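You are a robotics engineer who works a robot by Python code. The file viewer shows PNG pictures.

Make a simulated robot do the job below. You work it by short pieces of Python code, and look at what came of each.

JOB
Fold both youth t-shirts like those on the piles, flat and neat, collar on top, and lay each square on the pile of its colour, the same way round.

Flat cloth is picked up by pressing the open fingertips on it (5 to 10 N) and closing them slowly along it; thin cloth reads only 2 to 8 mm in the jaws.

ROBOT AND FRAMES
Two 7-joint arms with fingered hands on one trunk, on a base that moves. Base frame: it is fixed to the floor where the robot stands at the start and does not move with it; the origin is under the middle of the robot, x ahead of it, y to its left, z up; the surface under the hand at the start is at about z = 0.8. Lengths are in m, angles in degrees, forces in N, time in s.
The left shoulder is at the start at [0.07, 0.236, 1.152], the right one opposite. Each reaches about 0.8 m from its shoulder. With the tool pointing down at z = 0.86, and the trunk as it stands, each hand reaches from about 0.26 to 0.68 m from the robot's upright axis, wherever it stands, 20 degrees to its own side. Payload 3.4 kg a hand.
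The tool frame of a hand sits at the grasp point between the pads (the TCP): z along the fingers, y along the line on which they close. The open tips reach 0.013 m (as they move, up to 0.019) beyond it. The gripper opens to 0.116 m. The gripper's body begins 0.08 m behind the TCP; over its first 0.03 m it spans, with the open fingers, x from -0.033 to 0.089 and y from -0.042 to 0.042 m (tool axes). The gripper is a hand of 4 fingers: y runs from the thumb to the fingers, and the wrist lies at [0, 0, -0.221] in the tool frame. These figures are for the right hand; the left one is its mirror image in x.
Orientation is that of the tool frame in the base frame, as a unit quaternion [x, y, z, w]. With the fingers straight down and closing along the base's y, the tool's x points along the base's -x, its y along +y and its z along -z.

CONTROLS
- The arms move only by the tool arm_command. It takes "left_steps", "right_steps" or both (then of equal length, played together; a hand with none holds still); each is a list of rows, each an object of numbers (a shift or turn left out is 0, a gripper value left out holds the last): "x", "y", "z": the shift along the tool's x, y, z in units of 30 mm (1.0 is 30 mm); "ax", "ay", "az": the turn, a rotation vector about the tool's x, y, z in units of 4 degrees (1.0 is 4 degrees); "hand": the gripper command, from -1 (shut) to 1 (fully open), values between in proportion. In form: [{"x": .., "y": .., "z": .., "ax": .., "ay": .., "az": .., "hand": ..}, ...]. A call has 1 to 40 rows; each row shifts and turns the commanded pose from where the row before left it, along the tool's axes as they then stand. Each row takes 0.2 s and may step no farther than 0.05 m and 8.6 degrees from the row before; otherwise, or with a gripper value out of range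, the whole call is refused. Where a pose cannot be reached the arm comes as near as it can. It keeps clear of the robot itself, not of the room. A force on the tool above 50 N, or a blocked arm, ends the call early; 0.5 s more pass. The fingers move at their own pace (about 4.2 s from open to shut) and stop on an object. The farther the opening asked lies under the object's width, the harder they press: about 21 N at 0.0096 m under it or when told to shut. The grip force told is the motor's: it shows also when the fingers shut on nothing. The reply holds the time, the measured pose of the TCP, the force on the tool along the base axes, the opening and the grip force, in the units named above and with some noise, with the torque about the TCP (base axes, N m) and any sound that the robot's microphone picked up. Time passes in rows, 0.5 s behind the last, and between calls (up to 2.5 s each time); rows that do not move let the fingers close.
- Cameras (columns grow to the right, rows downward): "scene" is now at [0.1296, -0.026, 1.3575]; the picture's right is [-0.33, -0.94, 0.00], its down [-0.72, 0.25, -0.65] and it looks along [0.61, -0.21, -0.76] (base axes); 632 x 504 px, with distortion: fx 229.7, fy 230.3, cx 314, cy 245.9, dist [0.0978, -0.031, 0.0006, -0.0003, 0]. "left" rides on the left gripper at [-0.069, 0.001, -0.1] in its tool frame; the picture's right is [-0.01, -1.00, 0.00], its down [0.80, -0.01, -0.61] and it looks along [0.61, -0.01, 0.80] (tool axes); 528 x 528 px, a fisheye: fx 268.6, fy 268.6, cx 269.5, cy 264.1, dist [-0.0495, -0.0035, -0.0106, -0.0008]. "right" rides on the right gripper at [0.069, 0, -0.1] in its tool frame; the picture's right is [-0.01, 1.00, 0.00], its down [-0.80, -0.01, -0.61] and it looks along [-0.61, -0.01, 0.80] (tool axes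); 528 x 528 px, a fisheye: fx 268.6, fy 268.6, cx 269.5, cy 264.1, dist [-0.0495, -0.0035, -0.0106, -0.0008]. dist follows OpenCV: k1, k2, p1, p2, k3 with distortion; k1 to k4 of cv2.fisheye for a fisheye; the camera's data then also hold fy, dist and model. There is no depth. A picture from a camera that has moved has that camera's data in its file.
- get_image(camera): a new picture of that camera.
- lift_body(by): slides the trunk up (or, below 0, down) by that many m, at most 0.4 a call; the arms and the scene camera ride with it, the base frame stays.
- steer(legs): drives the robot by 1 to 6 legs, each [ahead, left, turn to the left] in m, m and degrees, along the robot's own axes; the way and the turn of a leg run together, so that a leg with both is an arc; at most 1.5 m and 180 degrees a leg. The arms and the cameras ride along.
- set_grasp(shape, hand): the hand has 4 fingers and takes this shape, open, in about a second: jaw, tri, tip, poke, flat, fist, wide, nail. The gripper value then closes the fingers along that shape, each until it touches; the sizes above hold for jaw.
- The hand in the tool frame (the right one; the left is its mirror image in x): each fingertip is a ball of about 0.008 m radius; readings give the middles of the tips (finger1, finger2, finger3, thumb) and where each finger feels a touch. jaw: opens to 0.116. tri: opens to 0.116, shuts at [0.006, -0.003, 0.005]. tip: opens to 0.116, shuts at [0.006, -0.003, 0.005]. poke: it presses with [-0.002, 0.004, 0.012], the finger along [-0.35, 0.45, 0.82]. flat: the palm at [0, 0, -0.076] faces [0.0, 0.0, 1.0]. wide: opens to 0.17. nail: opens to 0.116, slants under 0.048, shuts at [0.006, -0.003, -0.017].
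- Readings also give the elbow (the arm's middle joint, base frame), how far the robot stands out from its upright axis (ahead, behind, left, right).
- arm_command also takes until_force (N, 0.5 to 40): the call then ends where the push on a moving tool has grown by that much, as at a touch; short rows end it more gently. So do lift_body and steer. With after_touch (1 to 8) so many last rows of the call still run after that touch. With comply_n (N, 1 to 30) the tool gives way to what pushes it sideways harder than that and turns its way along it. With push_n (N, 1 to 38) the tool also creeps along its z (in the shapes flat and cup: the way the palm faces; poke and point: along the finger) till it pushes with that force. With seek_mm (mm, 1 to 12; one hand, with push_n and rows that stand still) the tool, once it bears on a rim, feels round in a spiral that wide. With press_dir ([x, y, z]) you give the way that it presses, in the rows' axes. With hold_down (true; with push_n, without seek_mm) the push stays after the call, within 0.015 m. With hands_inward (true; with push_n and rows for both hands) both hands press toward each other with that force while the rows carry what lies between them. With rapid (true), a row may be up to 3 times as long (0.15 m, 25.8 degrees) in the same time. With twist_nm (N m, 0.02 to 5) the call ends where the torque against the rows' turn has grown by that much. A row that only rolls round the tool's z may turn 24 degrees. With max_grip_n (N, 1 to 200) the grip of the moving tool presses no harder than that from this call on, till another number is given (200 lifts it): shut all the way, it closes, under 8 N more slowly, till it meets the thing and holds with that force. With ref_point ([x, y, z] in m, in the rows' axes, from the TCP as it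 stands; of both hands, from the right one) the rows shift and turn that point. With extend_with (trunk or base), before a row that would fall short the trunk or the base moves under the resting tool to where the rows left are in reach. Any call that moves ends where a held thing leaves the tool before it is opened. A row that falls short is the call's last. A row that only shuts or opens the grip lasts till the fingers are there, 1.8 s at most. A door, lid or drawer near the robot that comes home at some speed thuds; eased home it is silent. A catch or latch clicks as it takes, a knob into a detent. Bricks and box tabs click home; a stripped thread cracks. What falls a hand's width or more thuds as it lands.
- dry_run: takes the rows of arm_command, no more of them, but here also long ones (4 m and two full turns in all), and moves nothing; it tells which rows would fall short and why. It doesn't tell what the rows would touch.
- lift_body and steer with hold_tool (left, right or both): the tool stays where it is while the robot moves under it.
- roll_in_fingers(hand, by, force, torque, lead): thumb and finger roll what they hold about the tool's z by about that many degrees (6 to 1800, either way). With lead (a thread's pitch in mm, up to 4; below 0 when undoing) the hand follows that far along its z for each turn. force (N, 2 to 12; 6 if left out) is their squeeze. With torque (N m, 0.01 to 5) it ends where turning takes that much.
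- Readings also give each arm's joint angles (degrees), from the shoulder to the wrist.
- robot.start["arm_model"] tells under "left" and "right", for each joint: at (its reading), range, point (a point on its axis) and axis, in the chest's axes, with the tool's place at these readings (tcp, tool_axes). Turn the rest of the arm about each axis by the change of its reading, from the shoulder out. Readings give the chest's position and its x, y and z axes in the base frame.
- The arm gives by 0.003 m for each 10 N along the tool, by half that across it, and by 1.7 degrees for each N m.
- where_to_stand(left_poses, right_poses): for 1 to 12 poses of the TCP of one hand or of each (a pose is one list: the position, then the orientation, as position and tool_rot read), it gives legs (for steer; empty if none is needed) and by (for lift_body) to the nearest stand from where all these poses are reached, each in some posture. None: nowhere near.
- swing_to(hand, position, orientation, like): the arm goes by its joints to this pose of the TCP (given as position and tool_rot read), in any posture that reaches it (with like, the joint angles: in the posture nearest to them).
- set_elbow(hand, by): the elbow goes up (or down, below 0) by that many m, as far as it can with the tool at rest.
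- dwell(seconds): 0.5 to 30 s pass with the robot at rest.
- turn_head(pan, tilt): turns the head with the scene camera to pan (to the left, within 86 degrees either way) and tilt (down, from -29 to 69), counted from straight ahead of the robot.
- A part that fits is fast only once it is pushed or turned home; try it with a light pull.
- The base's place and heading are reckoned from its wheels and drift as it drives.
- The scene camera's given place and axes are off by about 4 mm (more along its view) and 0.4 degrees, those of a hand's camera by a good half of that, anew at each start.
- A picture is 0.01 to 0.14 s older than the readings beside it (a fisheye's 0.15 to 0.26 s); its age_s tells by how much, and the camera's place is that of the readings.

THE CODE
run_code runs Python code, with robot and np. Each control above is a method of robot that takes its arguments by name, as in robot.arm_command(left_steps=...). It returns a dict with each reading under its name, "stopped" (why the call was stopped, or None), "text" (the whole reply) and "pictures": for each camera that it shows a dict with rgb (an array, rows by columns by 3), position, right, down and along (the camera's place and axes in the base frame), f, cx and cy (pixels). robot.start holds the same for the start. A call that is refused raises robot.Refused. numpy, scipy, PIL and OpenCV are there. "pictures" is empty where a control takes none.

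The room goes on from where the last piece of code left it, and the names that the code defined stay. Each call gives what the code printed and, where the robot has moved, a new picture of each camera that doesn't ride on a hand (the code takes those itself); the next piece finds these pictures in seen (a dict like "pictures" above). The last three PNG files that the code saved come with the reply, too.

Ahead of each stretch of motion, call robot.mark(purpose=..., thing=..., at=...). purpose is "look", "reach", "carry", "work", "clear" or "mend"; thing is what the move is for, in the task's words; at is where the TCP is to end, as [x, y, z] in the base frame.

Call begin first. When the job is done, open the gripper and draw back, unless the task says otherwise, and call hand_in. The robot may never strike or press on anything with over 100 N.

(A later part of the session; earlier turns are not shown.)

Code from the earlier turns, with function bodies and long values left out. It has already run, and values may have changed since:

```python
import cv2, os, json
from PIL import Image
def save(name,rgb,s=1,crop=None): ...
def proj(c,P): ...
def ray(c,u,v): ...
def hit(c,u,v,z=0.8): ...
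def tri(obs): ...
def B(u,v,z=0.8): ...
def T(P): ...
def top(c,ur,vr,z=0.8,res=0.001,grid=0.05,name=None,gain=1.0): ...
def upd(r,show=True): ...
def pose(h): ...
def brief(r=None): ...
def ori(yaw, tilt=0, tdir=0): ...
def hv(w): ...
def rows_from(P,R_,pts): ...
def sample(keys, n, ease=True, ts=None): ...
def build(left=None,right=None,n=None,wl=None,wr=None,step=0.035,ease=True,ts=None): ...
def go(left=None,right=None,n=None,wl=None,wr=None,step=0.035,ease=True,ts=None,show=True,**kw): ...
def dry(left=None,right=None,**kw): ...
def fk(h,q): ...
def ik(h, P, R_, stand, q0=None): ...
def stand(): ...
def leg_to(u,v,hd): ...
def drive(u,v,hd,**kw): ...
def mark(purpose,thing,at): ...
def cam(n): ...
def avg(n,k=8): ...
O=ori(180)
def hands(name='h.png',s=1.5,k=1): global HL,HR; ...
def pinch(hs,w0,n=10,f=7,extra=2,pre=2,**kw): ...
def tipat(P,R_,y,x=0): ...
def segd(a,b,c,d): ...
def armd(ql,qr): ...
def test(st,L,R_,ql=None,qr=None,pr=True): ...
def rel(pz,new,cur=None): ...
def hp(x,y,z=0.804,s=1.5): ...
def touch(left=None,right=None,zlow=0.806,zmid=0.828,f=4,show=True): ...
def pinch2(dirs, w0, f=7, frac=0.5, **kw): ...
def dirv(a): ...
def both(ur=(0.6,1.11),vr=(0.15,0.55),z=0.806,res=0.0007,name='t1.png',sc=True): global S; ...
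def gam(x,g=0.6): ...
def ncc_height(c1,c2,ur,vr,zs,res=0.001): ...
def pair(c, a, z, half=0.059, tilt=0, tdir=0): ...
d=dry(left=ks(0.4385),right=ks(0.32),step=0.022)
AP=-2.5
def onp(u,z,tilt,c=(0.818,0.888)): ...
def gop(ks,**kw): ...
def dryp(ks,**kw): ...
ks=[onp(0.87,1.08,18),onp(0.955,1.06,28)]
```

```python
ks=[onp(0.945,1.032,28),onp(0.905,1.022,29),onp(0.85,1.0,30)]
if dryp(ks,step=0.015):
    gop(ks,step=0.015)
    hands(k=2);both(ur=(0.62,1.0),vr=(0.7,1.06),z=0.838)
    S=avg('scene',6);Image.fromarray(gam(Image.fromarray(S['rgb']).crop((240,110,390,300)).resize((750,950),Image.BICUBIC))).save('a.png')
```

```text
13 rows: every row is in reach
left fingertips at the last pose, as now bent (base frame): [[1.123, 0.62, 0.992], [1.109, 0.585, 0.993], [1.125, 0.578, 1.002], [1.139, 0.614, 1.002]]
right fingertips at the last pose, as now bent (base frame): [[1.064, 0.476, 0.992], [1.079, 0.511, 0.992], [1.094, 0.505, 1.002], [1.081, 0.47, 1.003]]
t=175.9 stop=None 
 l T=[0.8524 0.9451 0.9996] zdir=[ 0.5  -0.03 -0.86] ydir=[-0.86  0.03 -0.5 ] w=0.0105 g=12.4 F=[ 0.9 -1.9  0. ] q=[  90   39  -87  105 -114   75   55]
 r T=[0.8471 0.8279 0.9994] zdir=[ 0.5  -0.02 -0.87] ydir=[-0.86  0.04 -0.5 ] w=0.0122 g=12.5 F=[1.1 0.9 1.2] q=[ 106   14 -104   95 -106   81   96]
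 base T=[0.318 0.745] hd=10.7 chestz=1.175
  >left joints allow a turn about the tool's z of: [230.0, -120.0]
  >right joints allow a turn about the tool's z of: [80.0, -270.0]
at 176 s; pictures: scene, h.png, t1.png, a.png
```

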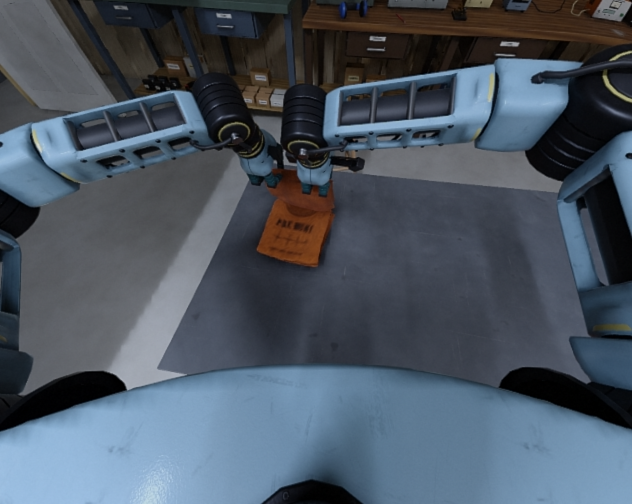

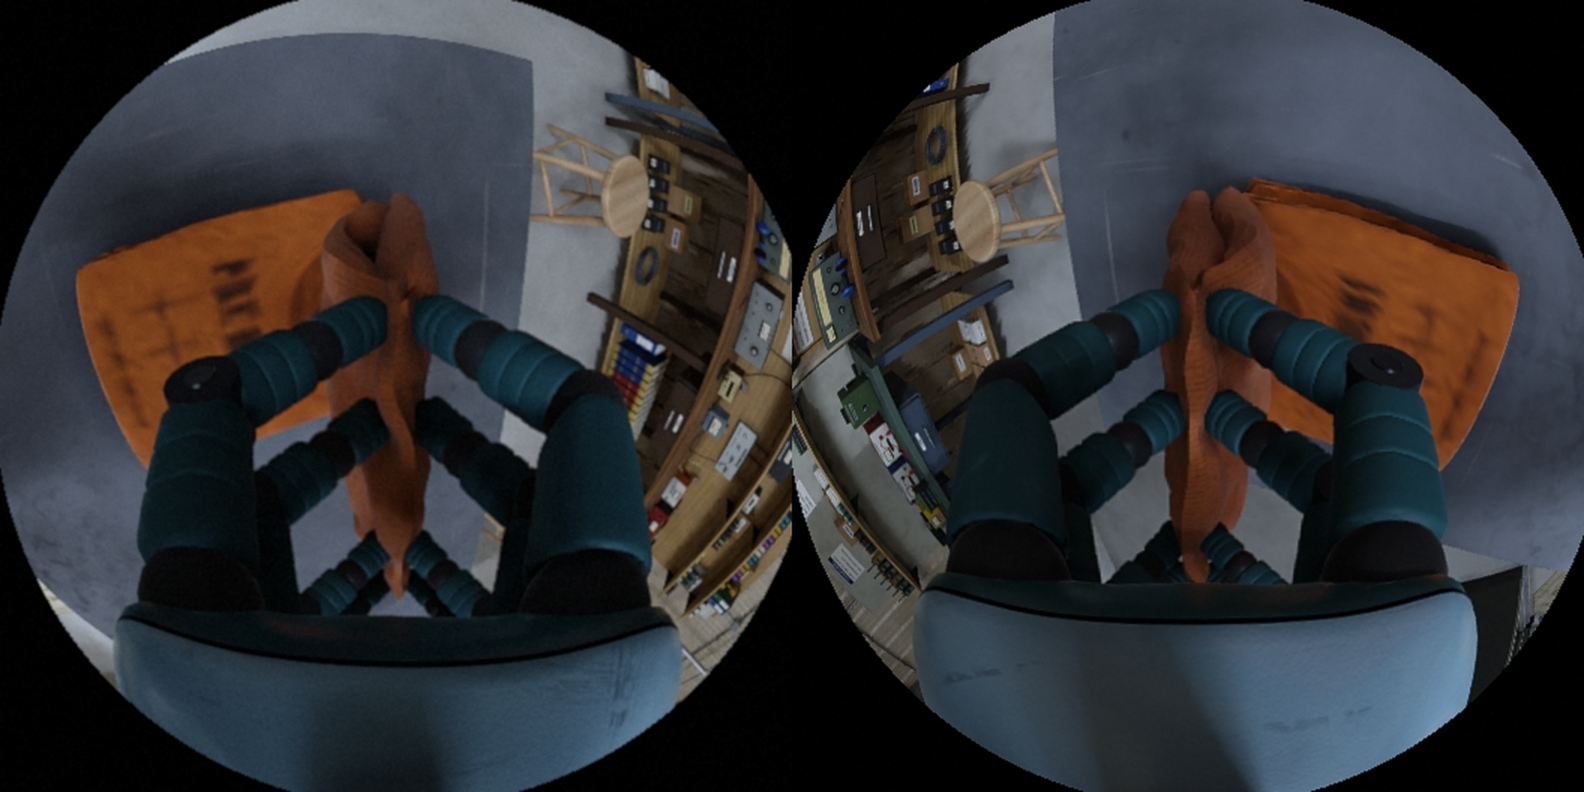

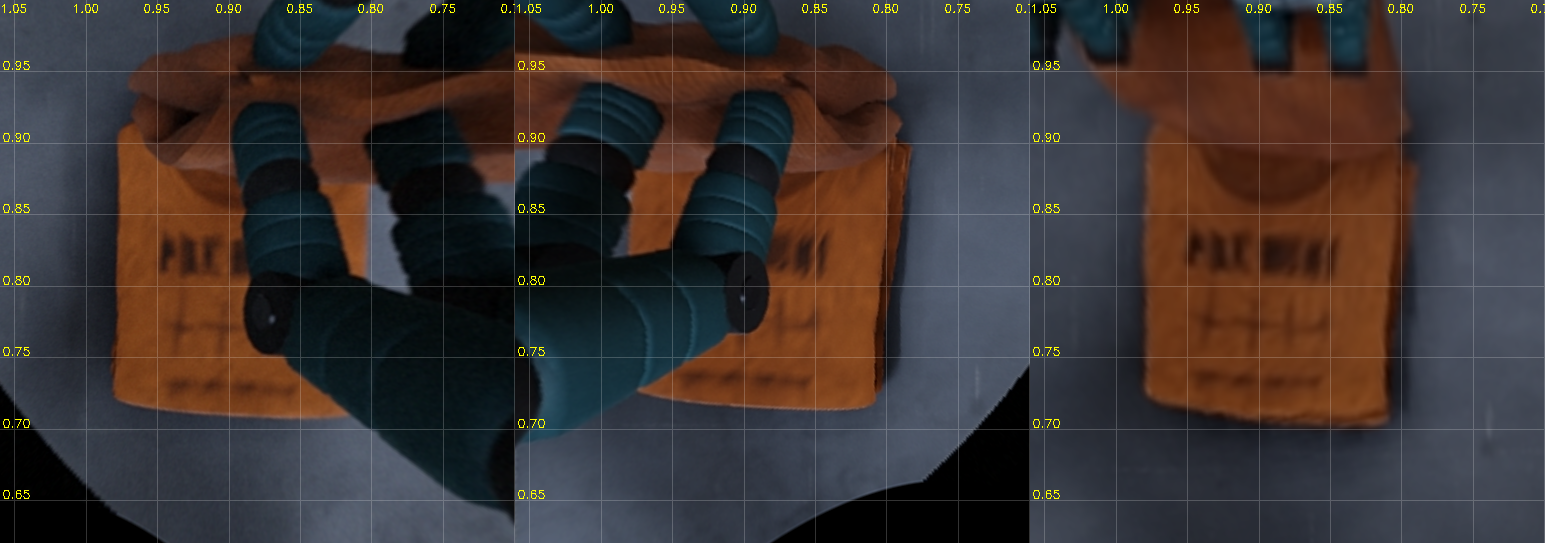

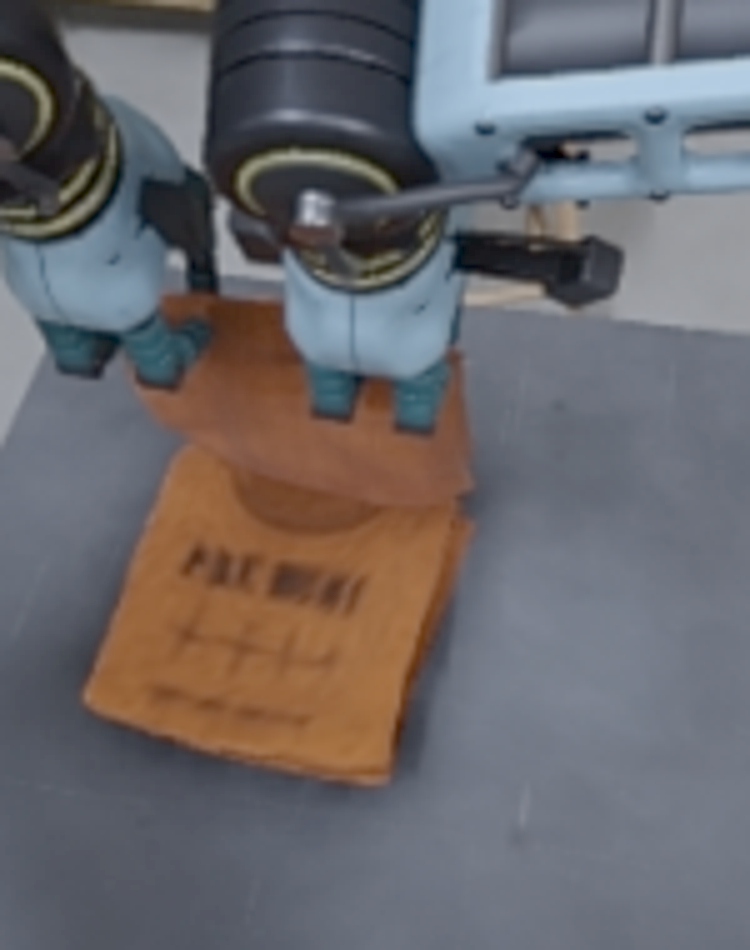

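```python
c=(0.818,0.891)
ks=[onp(0.80,0.962,30,c),onp(0.763,0.915,31,c),onp(0.741,0.870,32,c)]
if dryp(ks,step=0.015):
    gop(ks,step=0.015)
    hands(k=2);both(ur=(0.62,1.0),vr=(0.7,1.06),z=0.855)
```

```text
15 rows: every row is in reach
left fingertips at the last pose, as now bent (base frame): [[1.024, 0.665, 0.863], [1.009, 0.63, 0.863], [1.026, 0.623, 0.872], [1.04, 0.658, 0.873]]
right fingertips at the last pose, as now bent (base frame): [[0.965, 0.52, 0.862], [0.98, 0.555, 0.863], [0.995, 0.549, 0.873], [0.982, 0.515, 0.873]]
t=179.5 stop=None 
 l T=[0.7431 0.9537 0.8703] zdir=[ 0.53 -0.02 -0.85] ydir=[-0.85  0.04 -0.53] w=0.0105 g=12.3 F=[ 1.7 -2.   0.6] q=[  77   53 -100  128 -140   68   74]
 r T=[0.7388 0.8356 0.8704] zdir=[ 0.53 -0.03 -0.85] ydir=[-0.85  0.04 -0.53] w=0.0122 g=12.4 F=[1.7 1.1 0.8] q=[  96    5 -115  108 -121   81  124]
 base T=[0.318 0.745] hd=10.7 chestz=1.172
  >left joints allow a turn about the tool's z of: [280.0, -140.0]
  >right joints allow a turn about the tool's z of: [80.0, -300.0]
at 179 s; pictures: scene, h.png, t1.png
```

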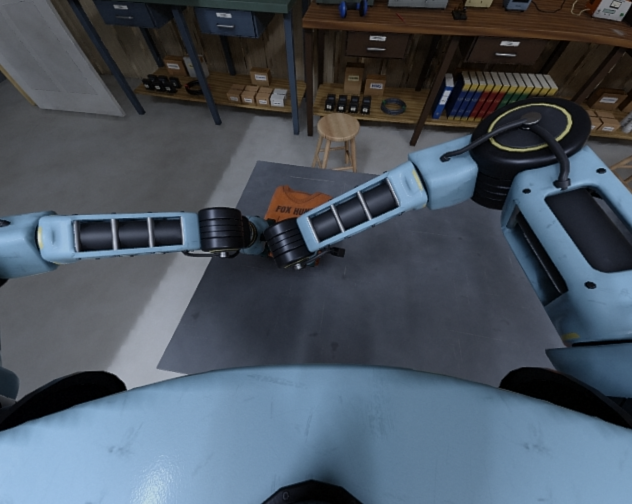

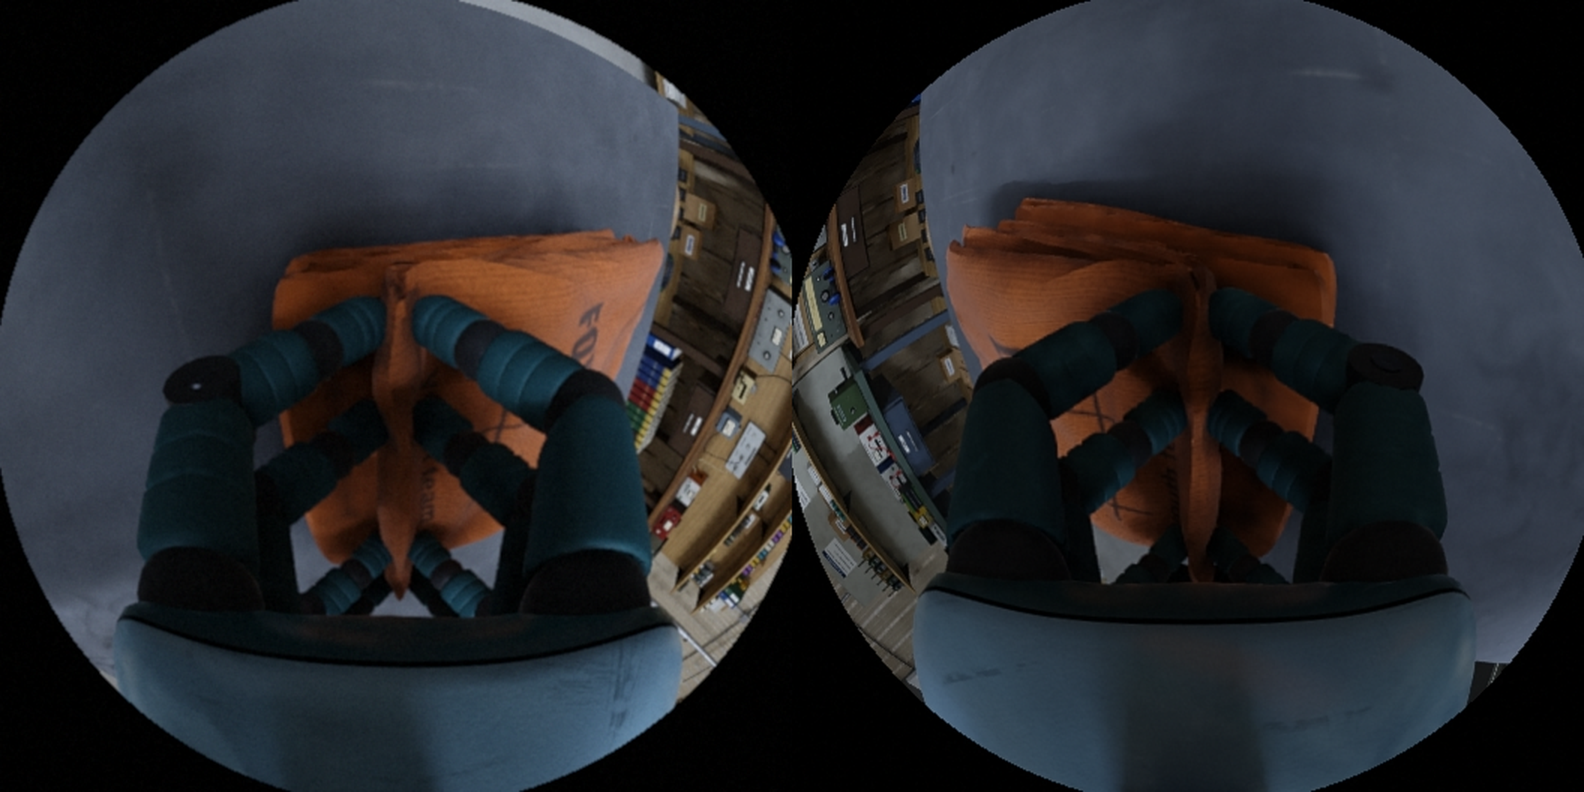

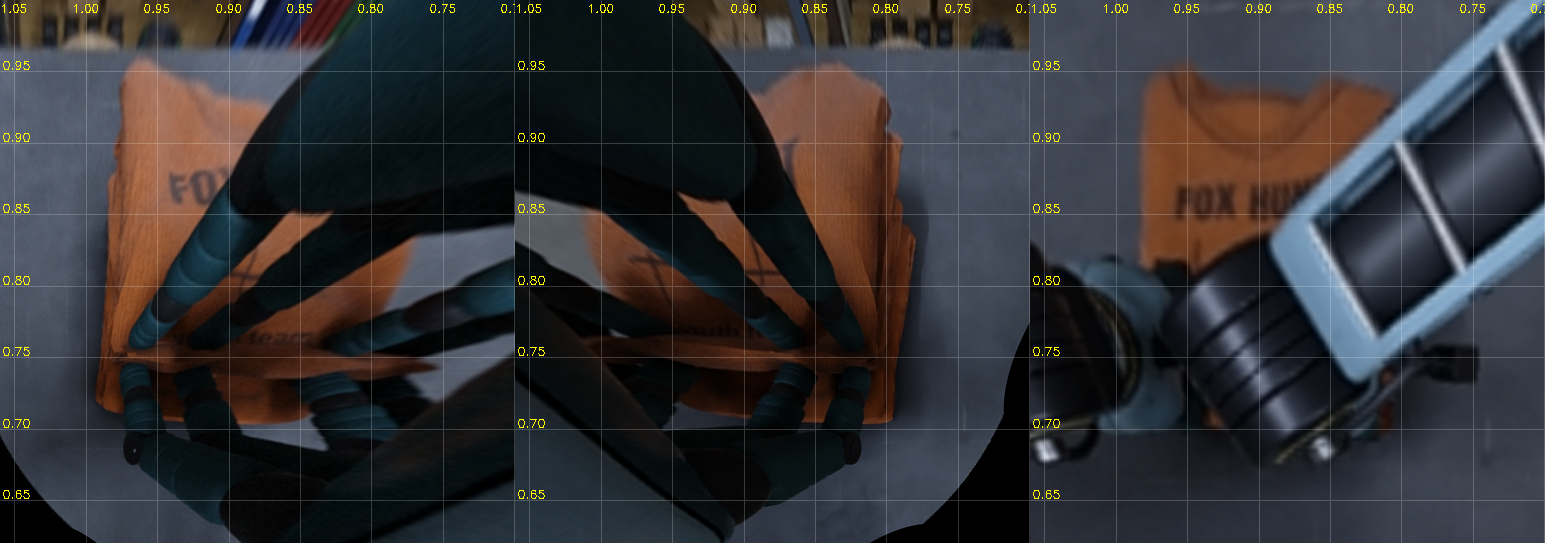

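```python
gop([onp(0.731,0.869,33,c)],n=3,show=False)
mark('clear','folded orange t-shirt',B(0.66,0.96,0.92))
ks=[onp(0.724,0.874,33,c),onp(0.695,0.884,30,c),onp(0.67,0.93,22,c)]
if dryp(ks,n=14,ts=[0,6,10,14],ease=False):
    gop(ks,n=14,ts=[0,6,10,14],ease=False,wl=0.04,wr=0.04)
    hands(k=2);both(ur=(0.62,1.0),vr=(0.7,1.06),z=0.862)
```

```text
14 rows: every row is in reach
left fingertips at the last pose, as now bent (base frame): [[0.957, 0.691, 0.924], [0.942, 0.656, 0.924], [0.96, 0.649, 0.93], [0.974, 0.684, 0.931]]
right fingertips at the last pose, as now bent (base frame): [[0.897, 0.548, 0.923], [0.912, 0.583, 0.923], [0.928, 0.576, 0.93], [0.915, 0.542, 0.931]]
t=184.7 stop=None 
 l T=[0.6726 0.9557 0.9297] zdir=[ 0.37 -0.02 -0.93] ydir=[-0.93  0.04 -0.37] w=0.0408 g=0.1 F=[ 0.6 -0.7 -0.4] q=[  85   59  -94  141 -118   79   71]
 r T=[0.6669 0.8383 0.9296] zdir=[ 0.38 -0.02 -0.93] ydir=[-0.93  0.04 -0.38] w=0.0405 g=0.0 F=[1.1 0.4 0.3] q=[  99    7 -102  117 -106   88  124]
 base T=[0.318 0.745] hd=10.7 chestz=1.171
  >left joints allow a turn about the tool's z of: [250.0, -130.0]
  >right joints allow a turn about the tool's z of: [50.0, -290.0]
at 185 s; pictures: scene, h.png, t1.png
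```

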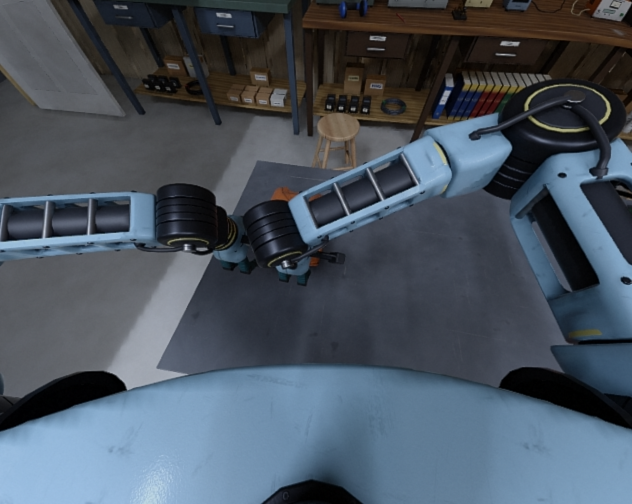

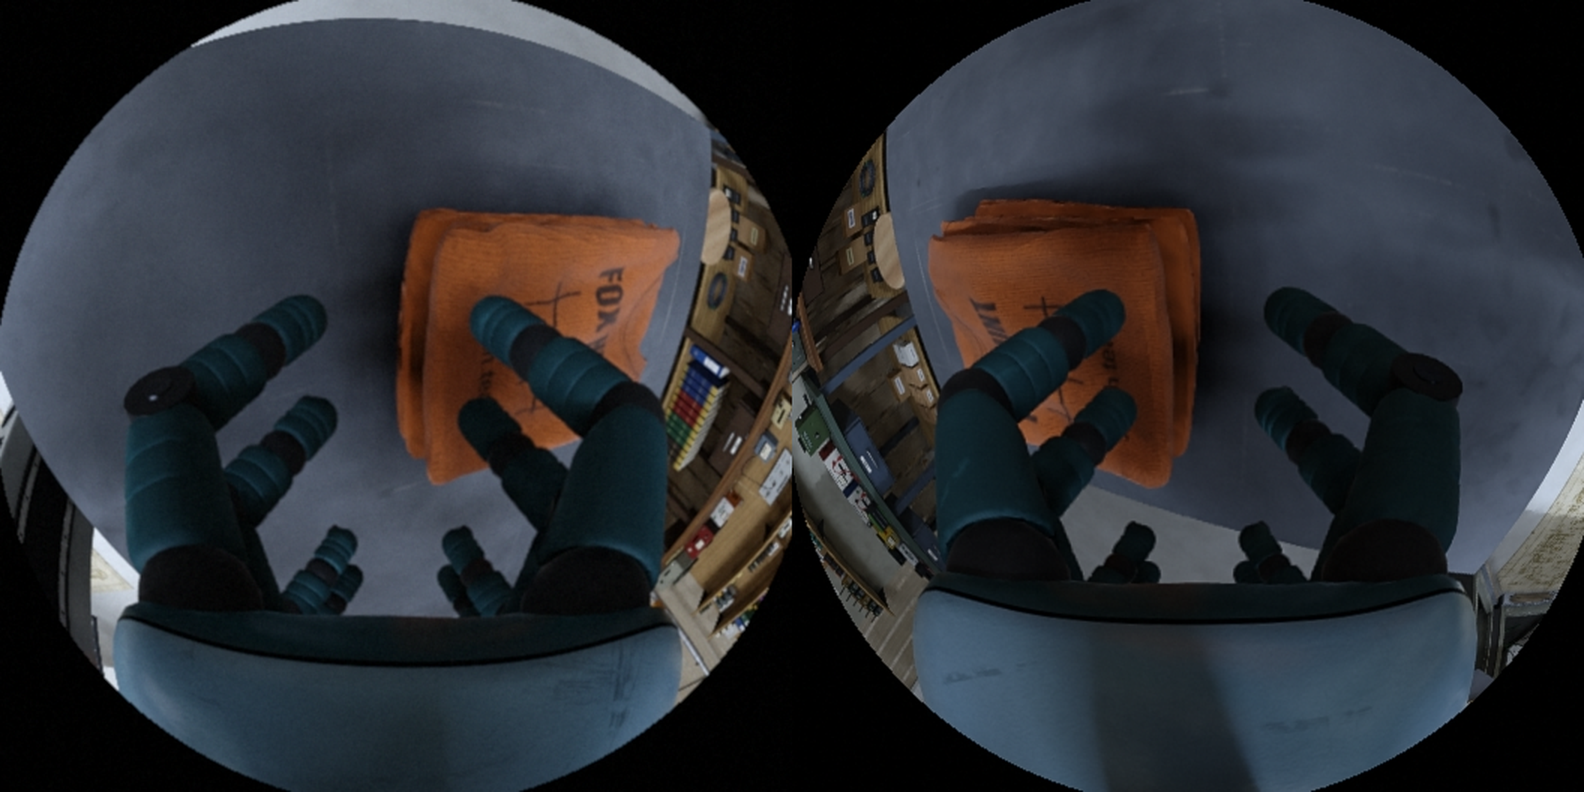

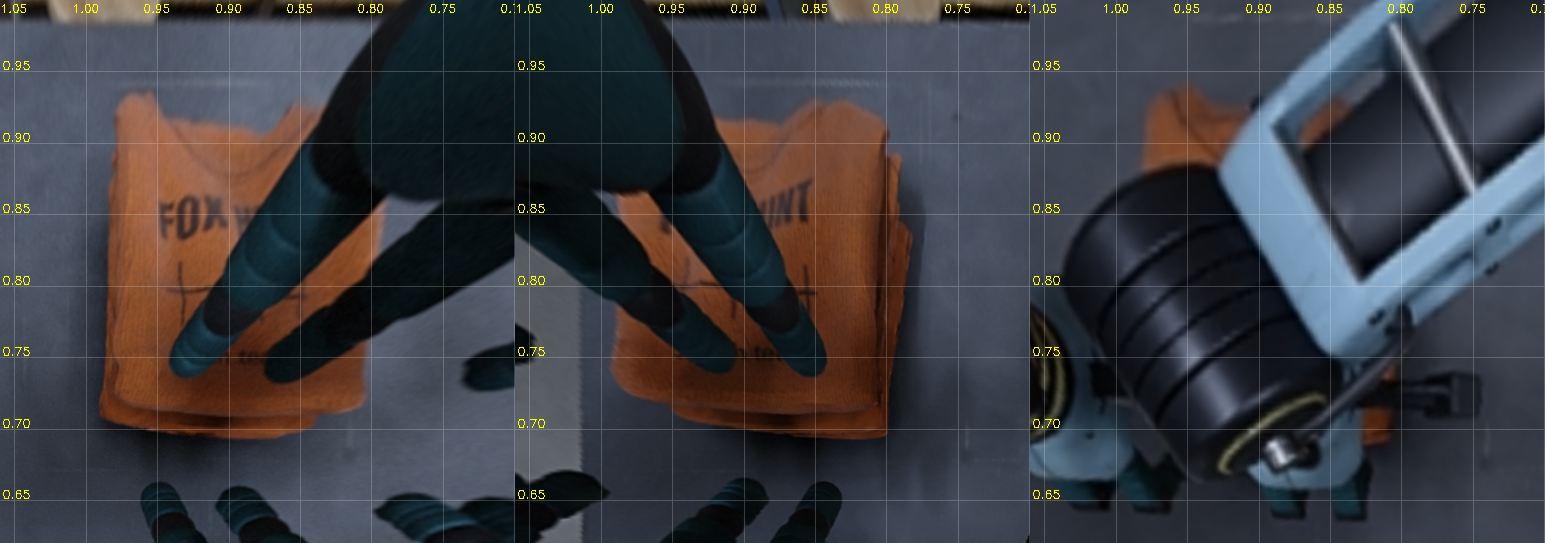

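```python
new=(0.20,0.06,0,stand()[3])
tl=(B(0.60,0.33,1.0),ori(180));tr=(B(0.61,-0.13,0.99),ori(180))
al,ar=rel(tl,new),rel(tr,new);print(T(al[0]),T(ar[0]))
mark('reach','green t-shirt',B(0.61,-0.13,0.9))
d=dry(left=[al],right=[ar],step=0.045)
go(left=[al],right=[ar],step=0.045,wr=0.09)
hands(k=3);both(ur=(0.62,1.0),vr=(0.7,1.06),z=0.862)
S=avg('scene',10);Image.fromarray(gam(Image.fromarray(S['rgb']).crop((240,170,360,280)).resize((960,880),Image.BICUBIC),0.8)).save('a.png')
```

```text
[0.66058174 1.08473105 1.        ] [0.75581452 0.63458583 0.99      ]
7 rows: every row is in reach
left fingertips at the last pose, as now bent (base frame): [[0.963, 0.82, 0.996], [0.957, 0.782, 0.995], [1.012, 0.773, 0.996], [1.018, 0.811, 0.997]]
right fingertips at the last pose, as now bent (base frame): [[0.894, 0.327, 0.985], [0.901, 0.364, 0.984], [0.956, 0.355, 0.984], [0.95, 0.318, 0.984]]
t=186.6 stop=None 
 l T=[0.6596 1.0833 1.0007] zdir=[ 0. -0. -1.] ydir=[-0.98 -0.19 -0.  ] w=0.0408 g=0.0 F=[ 0.2 -0.2  0.1] q=[ 93  71 -84 122 -84  97  51]
 r T=[0.755  0.6336 0.9895] zdir=[-0.    0.01 -1.  ] ydir=[-0.98 -0.18  0.  ] w=0.0902 g=0.1 F=[ 0.4 -0.5  1. ] q=[103  56 -97 119 -82  90  62]
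 base T=[0.318 0.745] hd=10.7 chestz=1.171
  >left joints allow a turn about the tool's z of: [220.0, -120.0]
  >right joints allow a turn about the tool's z of: [110.0, -230.0]
at 187 s; pictures: scene, h.png, t1.png, a.png
```

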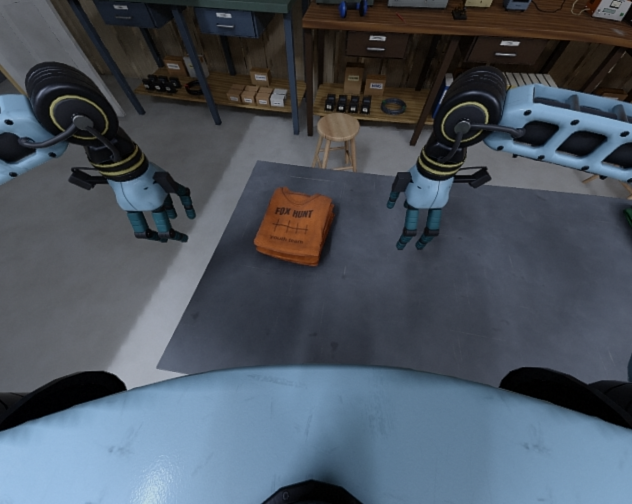

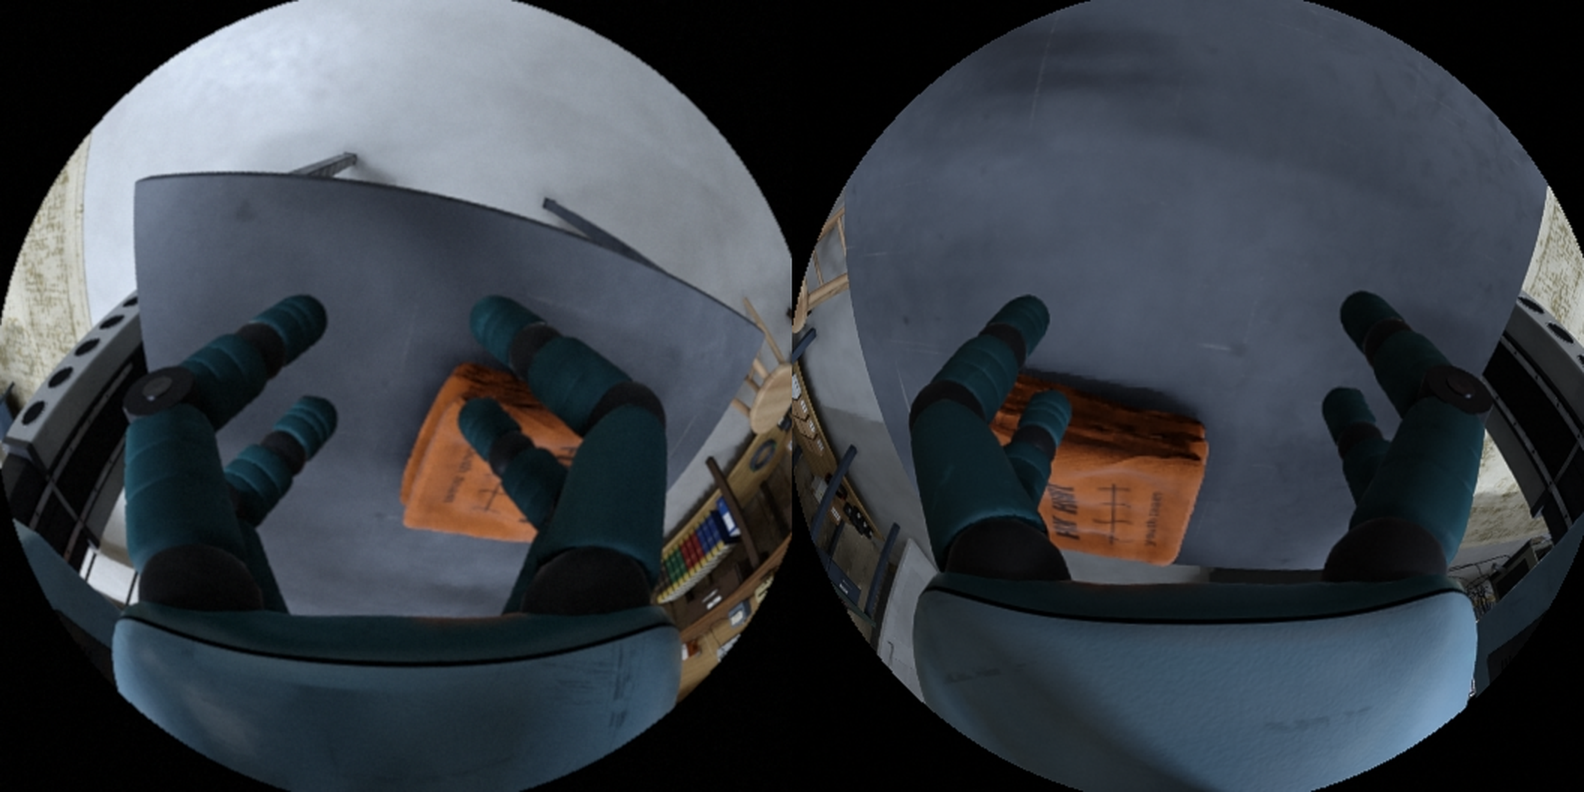

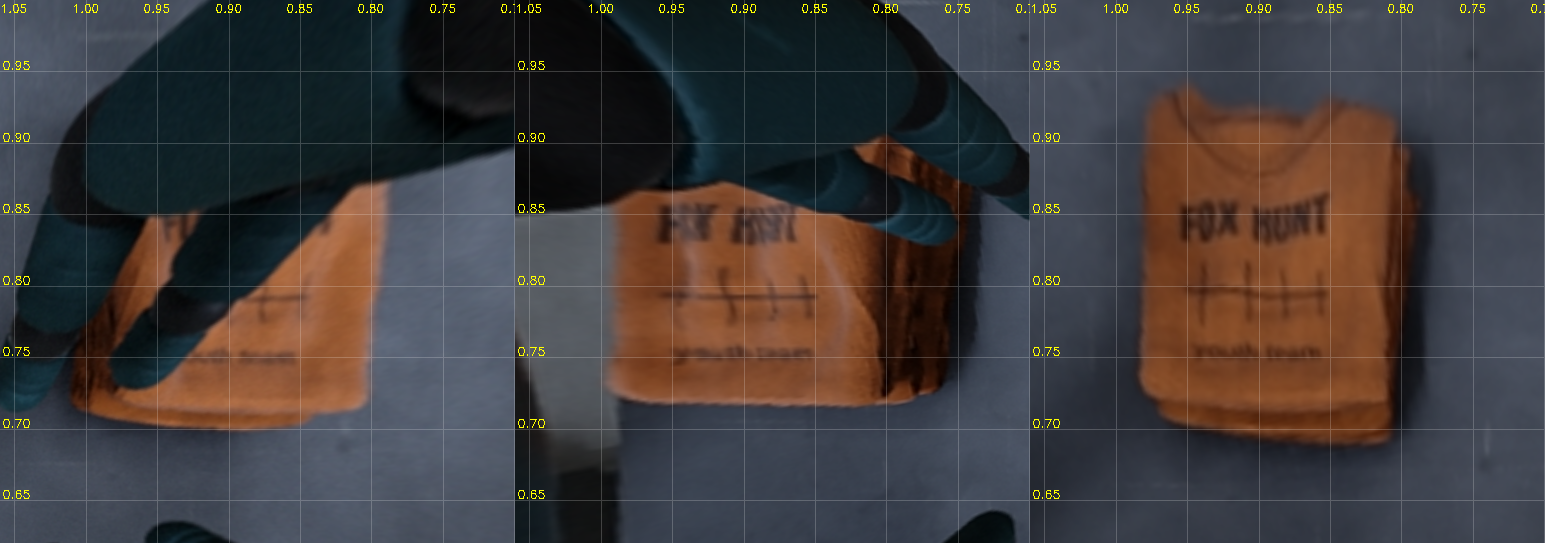

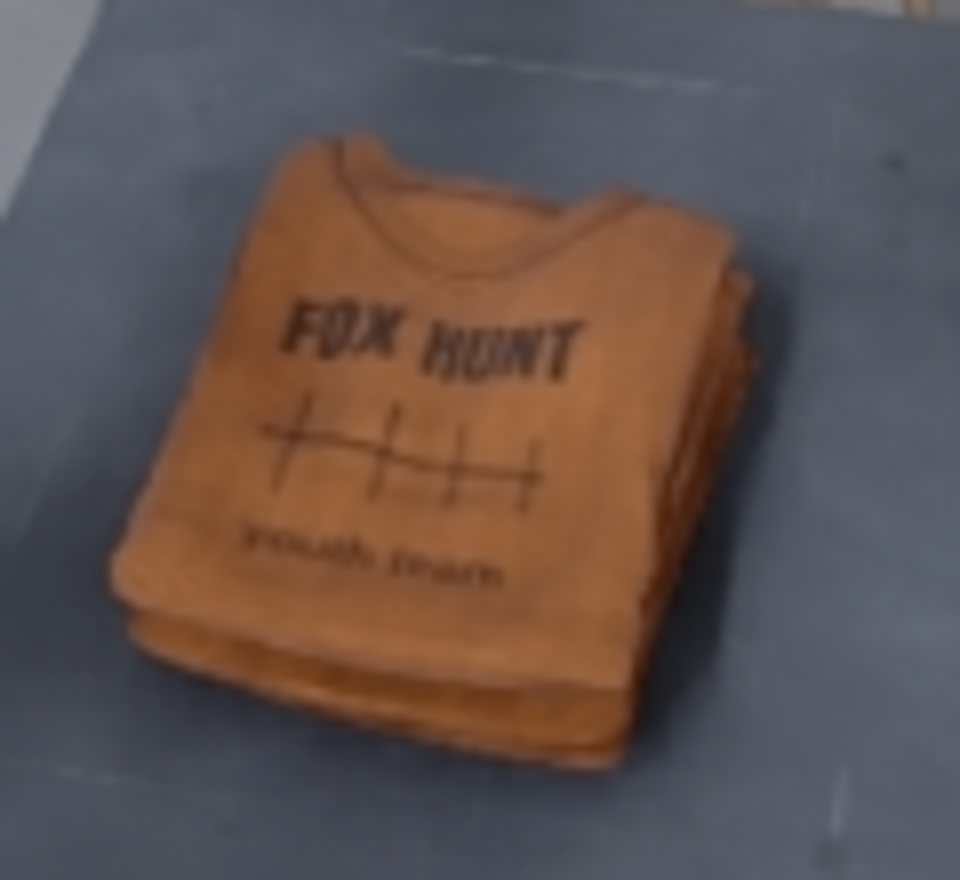

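```python
drive(0.20,0.06,0)
hands(k=8);S=avg('scene',10)
ur,vr=(0.46,0.76),(-0.28,0.04)
Image.fromarray(gam(np.hstack([top(HR,ur,vr,z=0.82,res=0.0004),top(S,ur,vr,z=0.82,res=0.0004)]),0.7)).save('t1.png')
```

```text
t=190.6 stop=None 
 l T=[0.597  0.3373 0.9999] zdir=[ 0. -0. -1.] ydir=[-1.   -0.01 -0.  ] w=0.0408 g=0.0 F=[-0.1 -0.4 -0.2] q=[ 93  71 -84 122 -84  97  52]
 r T=[ 0.6089 -0.1219  0.9895] zdir=[-0.  0. -1.] ydir=[-1. -0.  0.] w=0.0902 g=0.0 F=[ 0.7 -0.9  0.4] q=[103  56 -97 119 -82  90  62]
 base T=[0.198 0.064] hd=0.0 chestz=1.171
at 191 s; pictures: scene, h.png, t1.png
```

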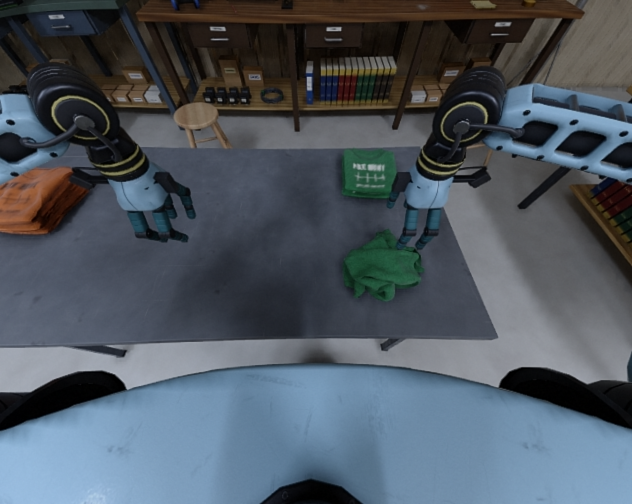

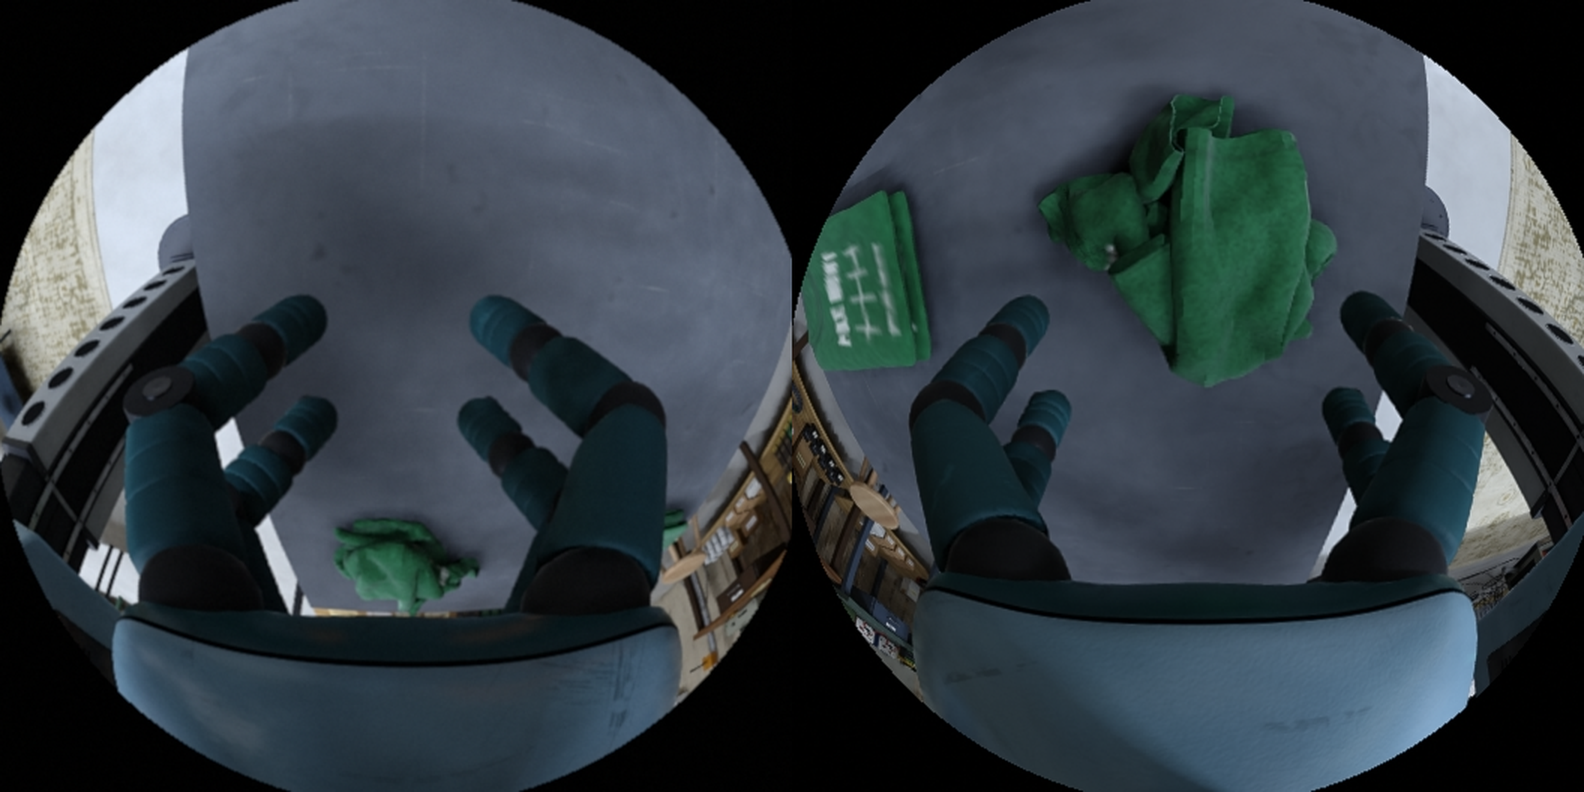

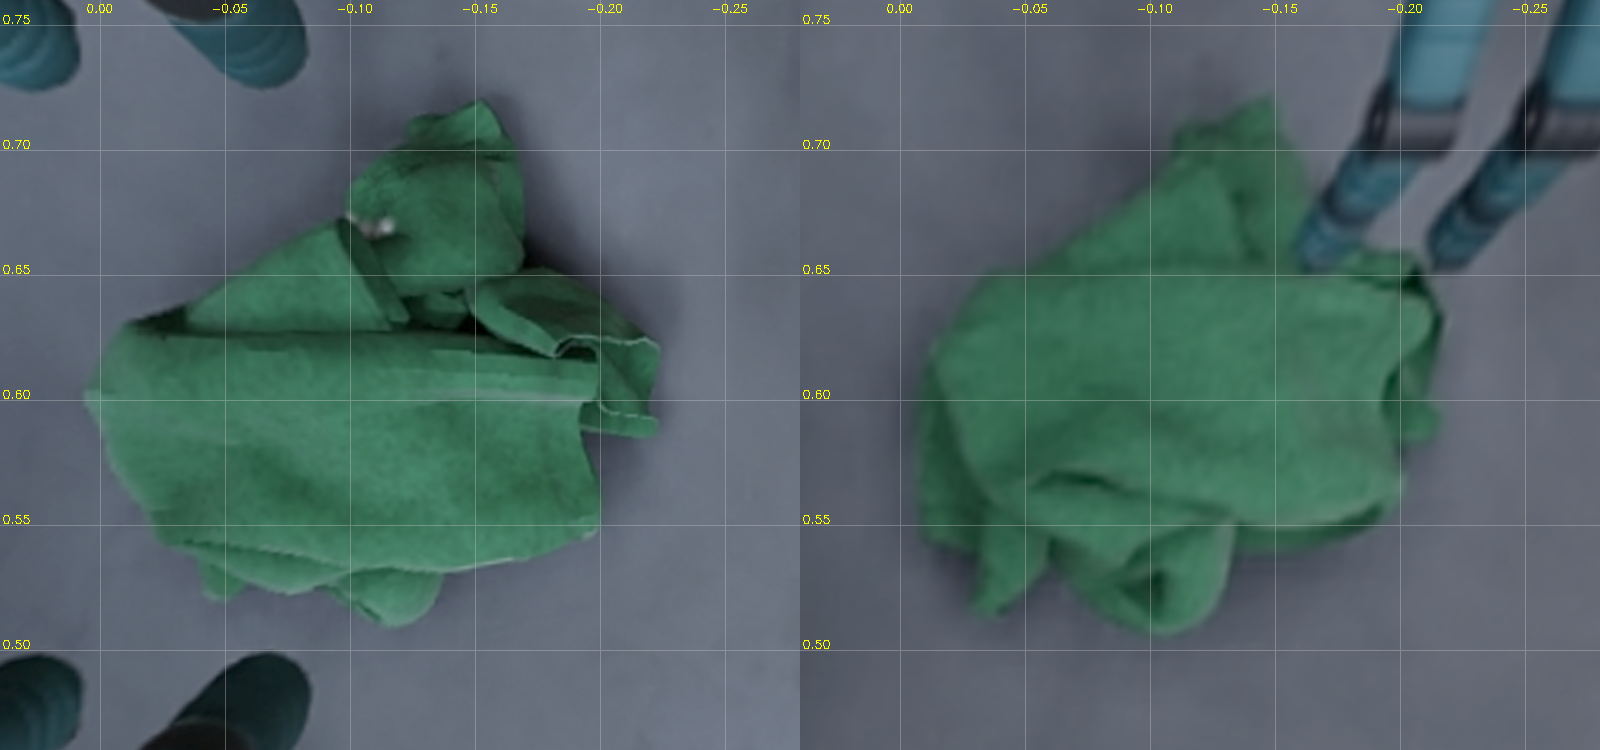

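```python
HR=avg('right',20);GR0=HR;GS0=S
def enh(im,g=0.65,sharp=1.0):
    x=np.asarray(im).astype(np.float32);x=x+sharp*(x-cv2.GaussianBlur(x,(0,0),6))
    return gam(np.clip(x,0,255),g)
Image.fromarray(enh(Image.fromarray(HR['rgb']).crop((155,50,375,270)).resize((1320,1320),Image.BICUBIC))).save('a.png')
Image.fromarray(enh(Image.fromarray(HL['rgb']).crop((210,330,330,420)).resize((1200,900),Image.BICUBIC))).save('b.png')
```

```text
at 191 s; pictures: a.png, b.png
```

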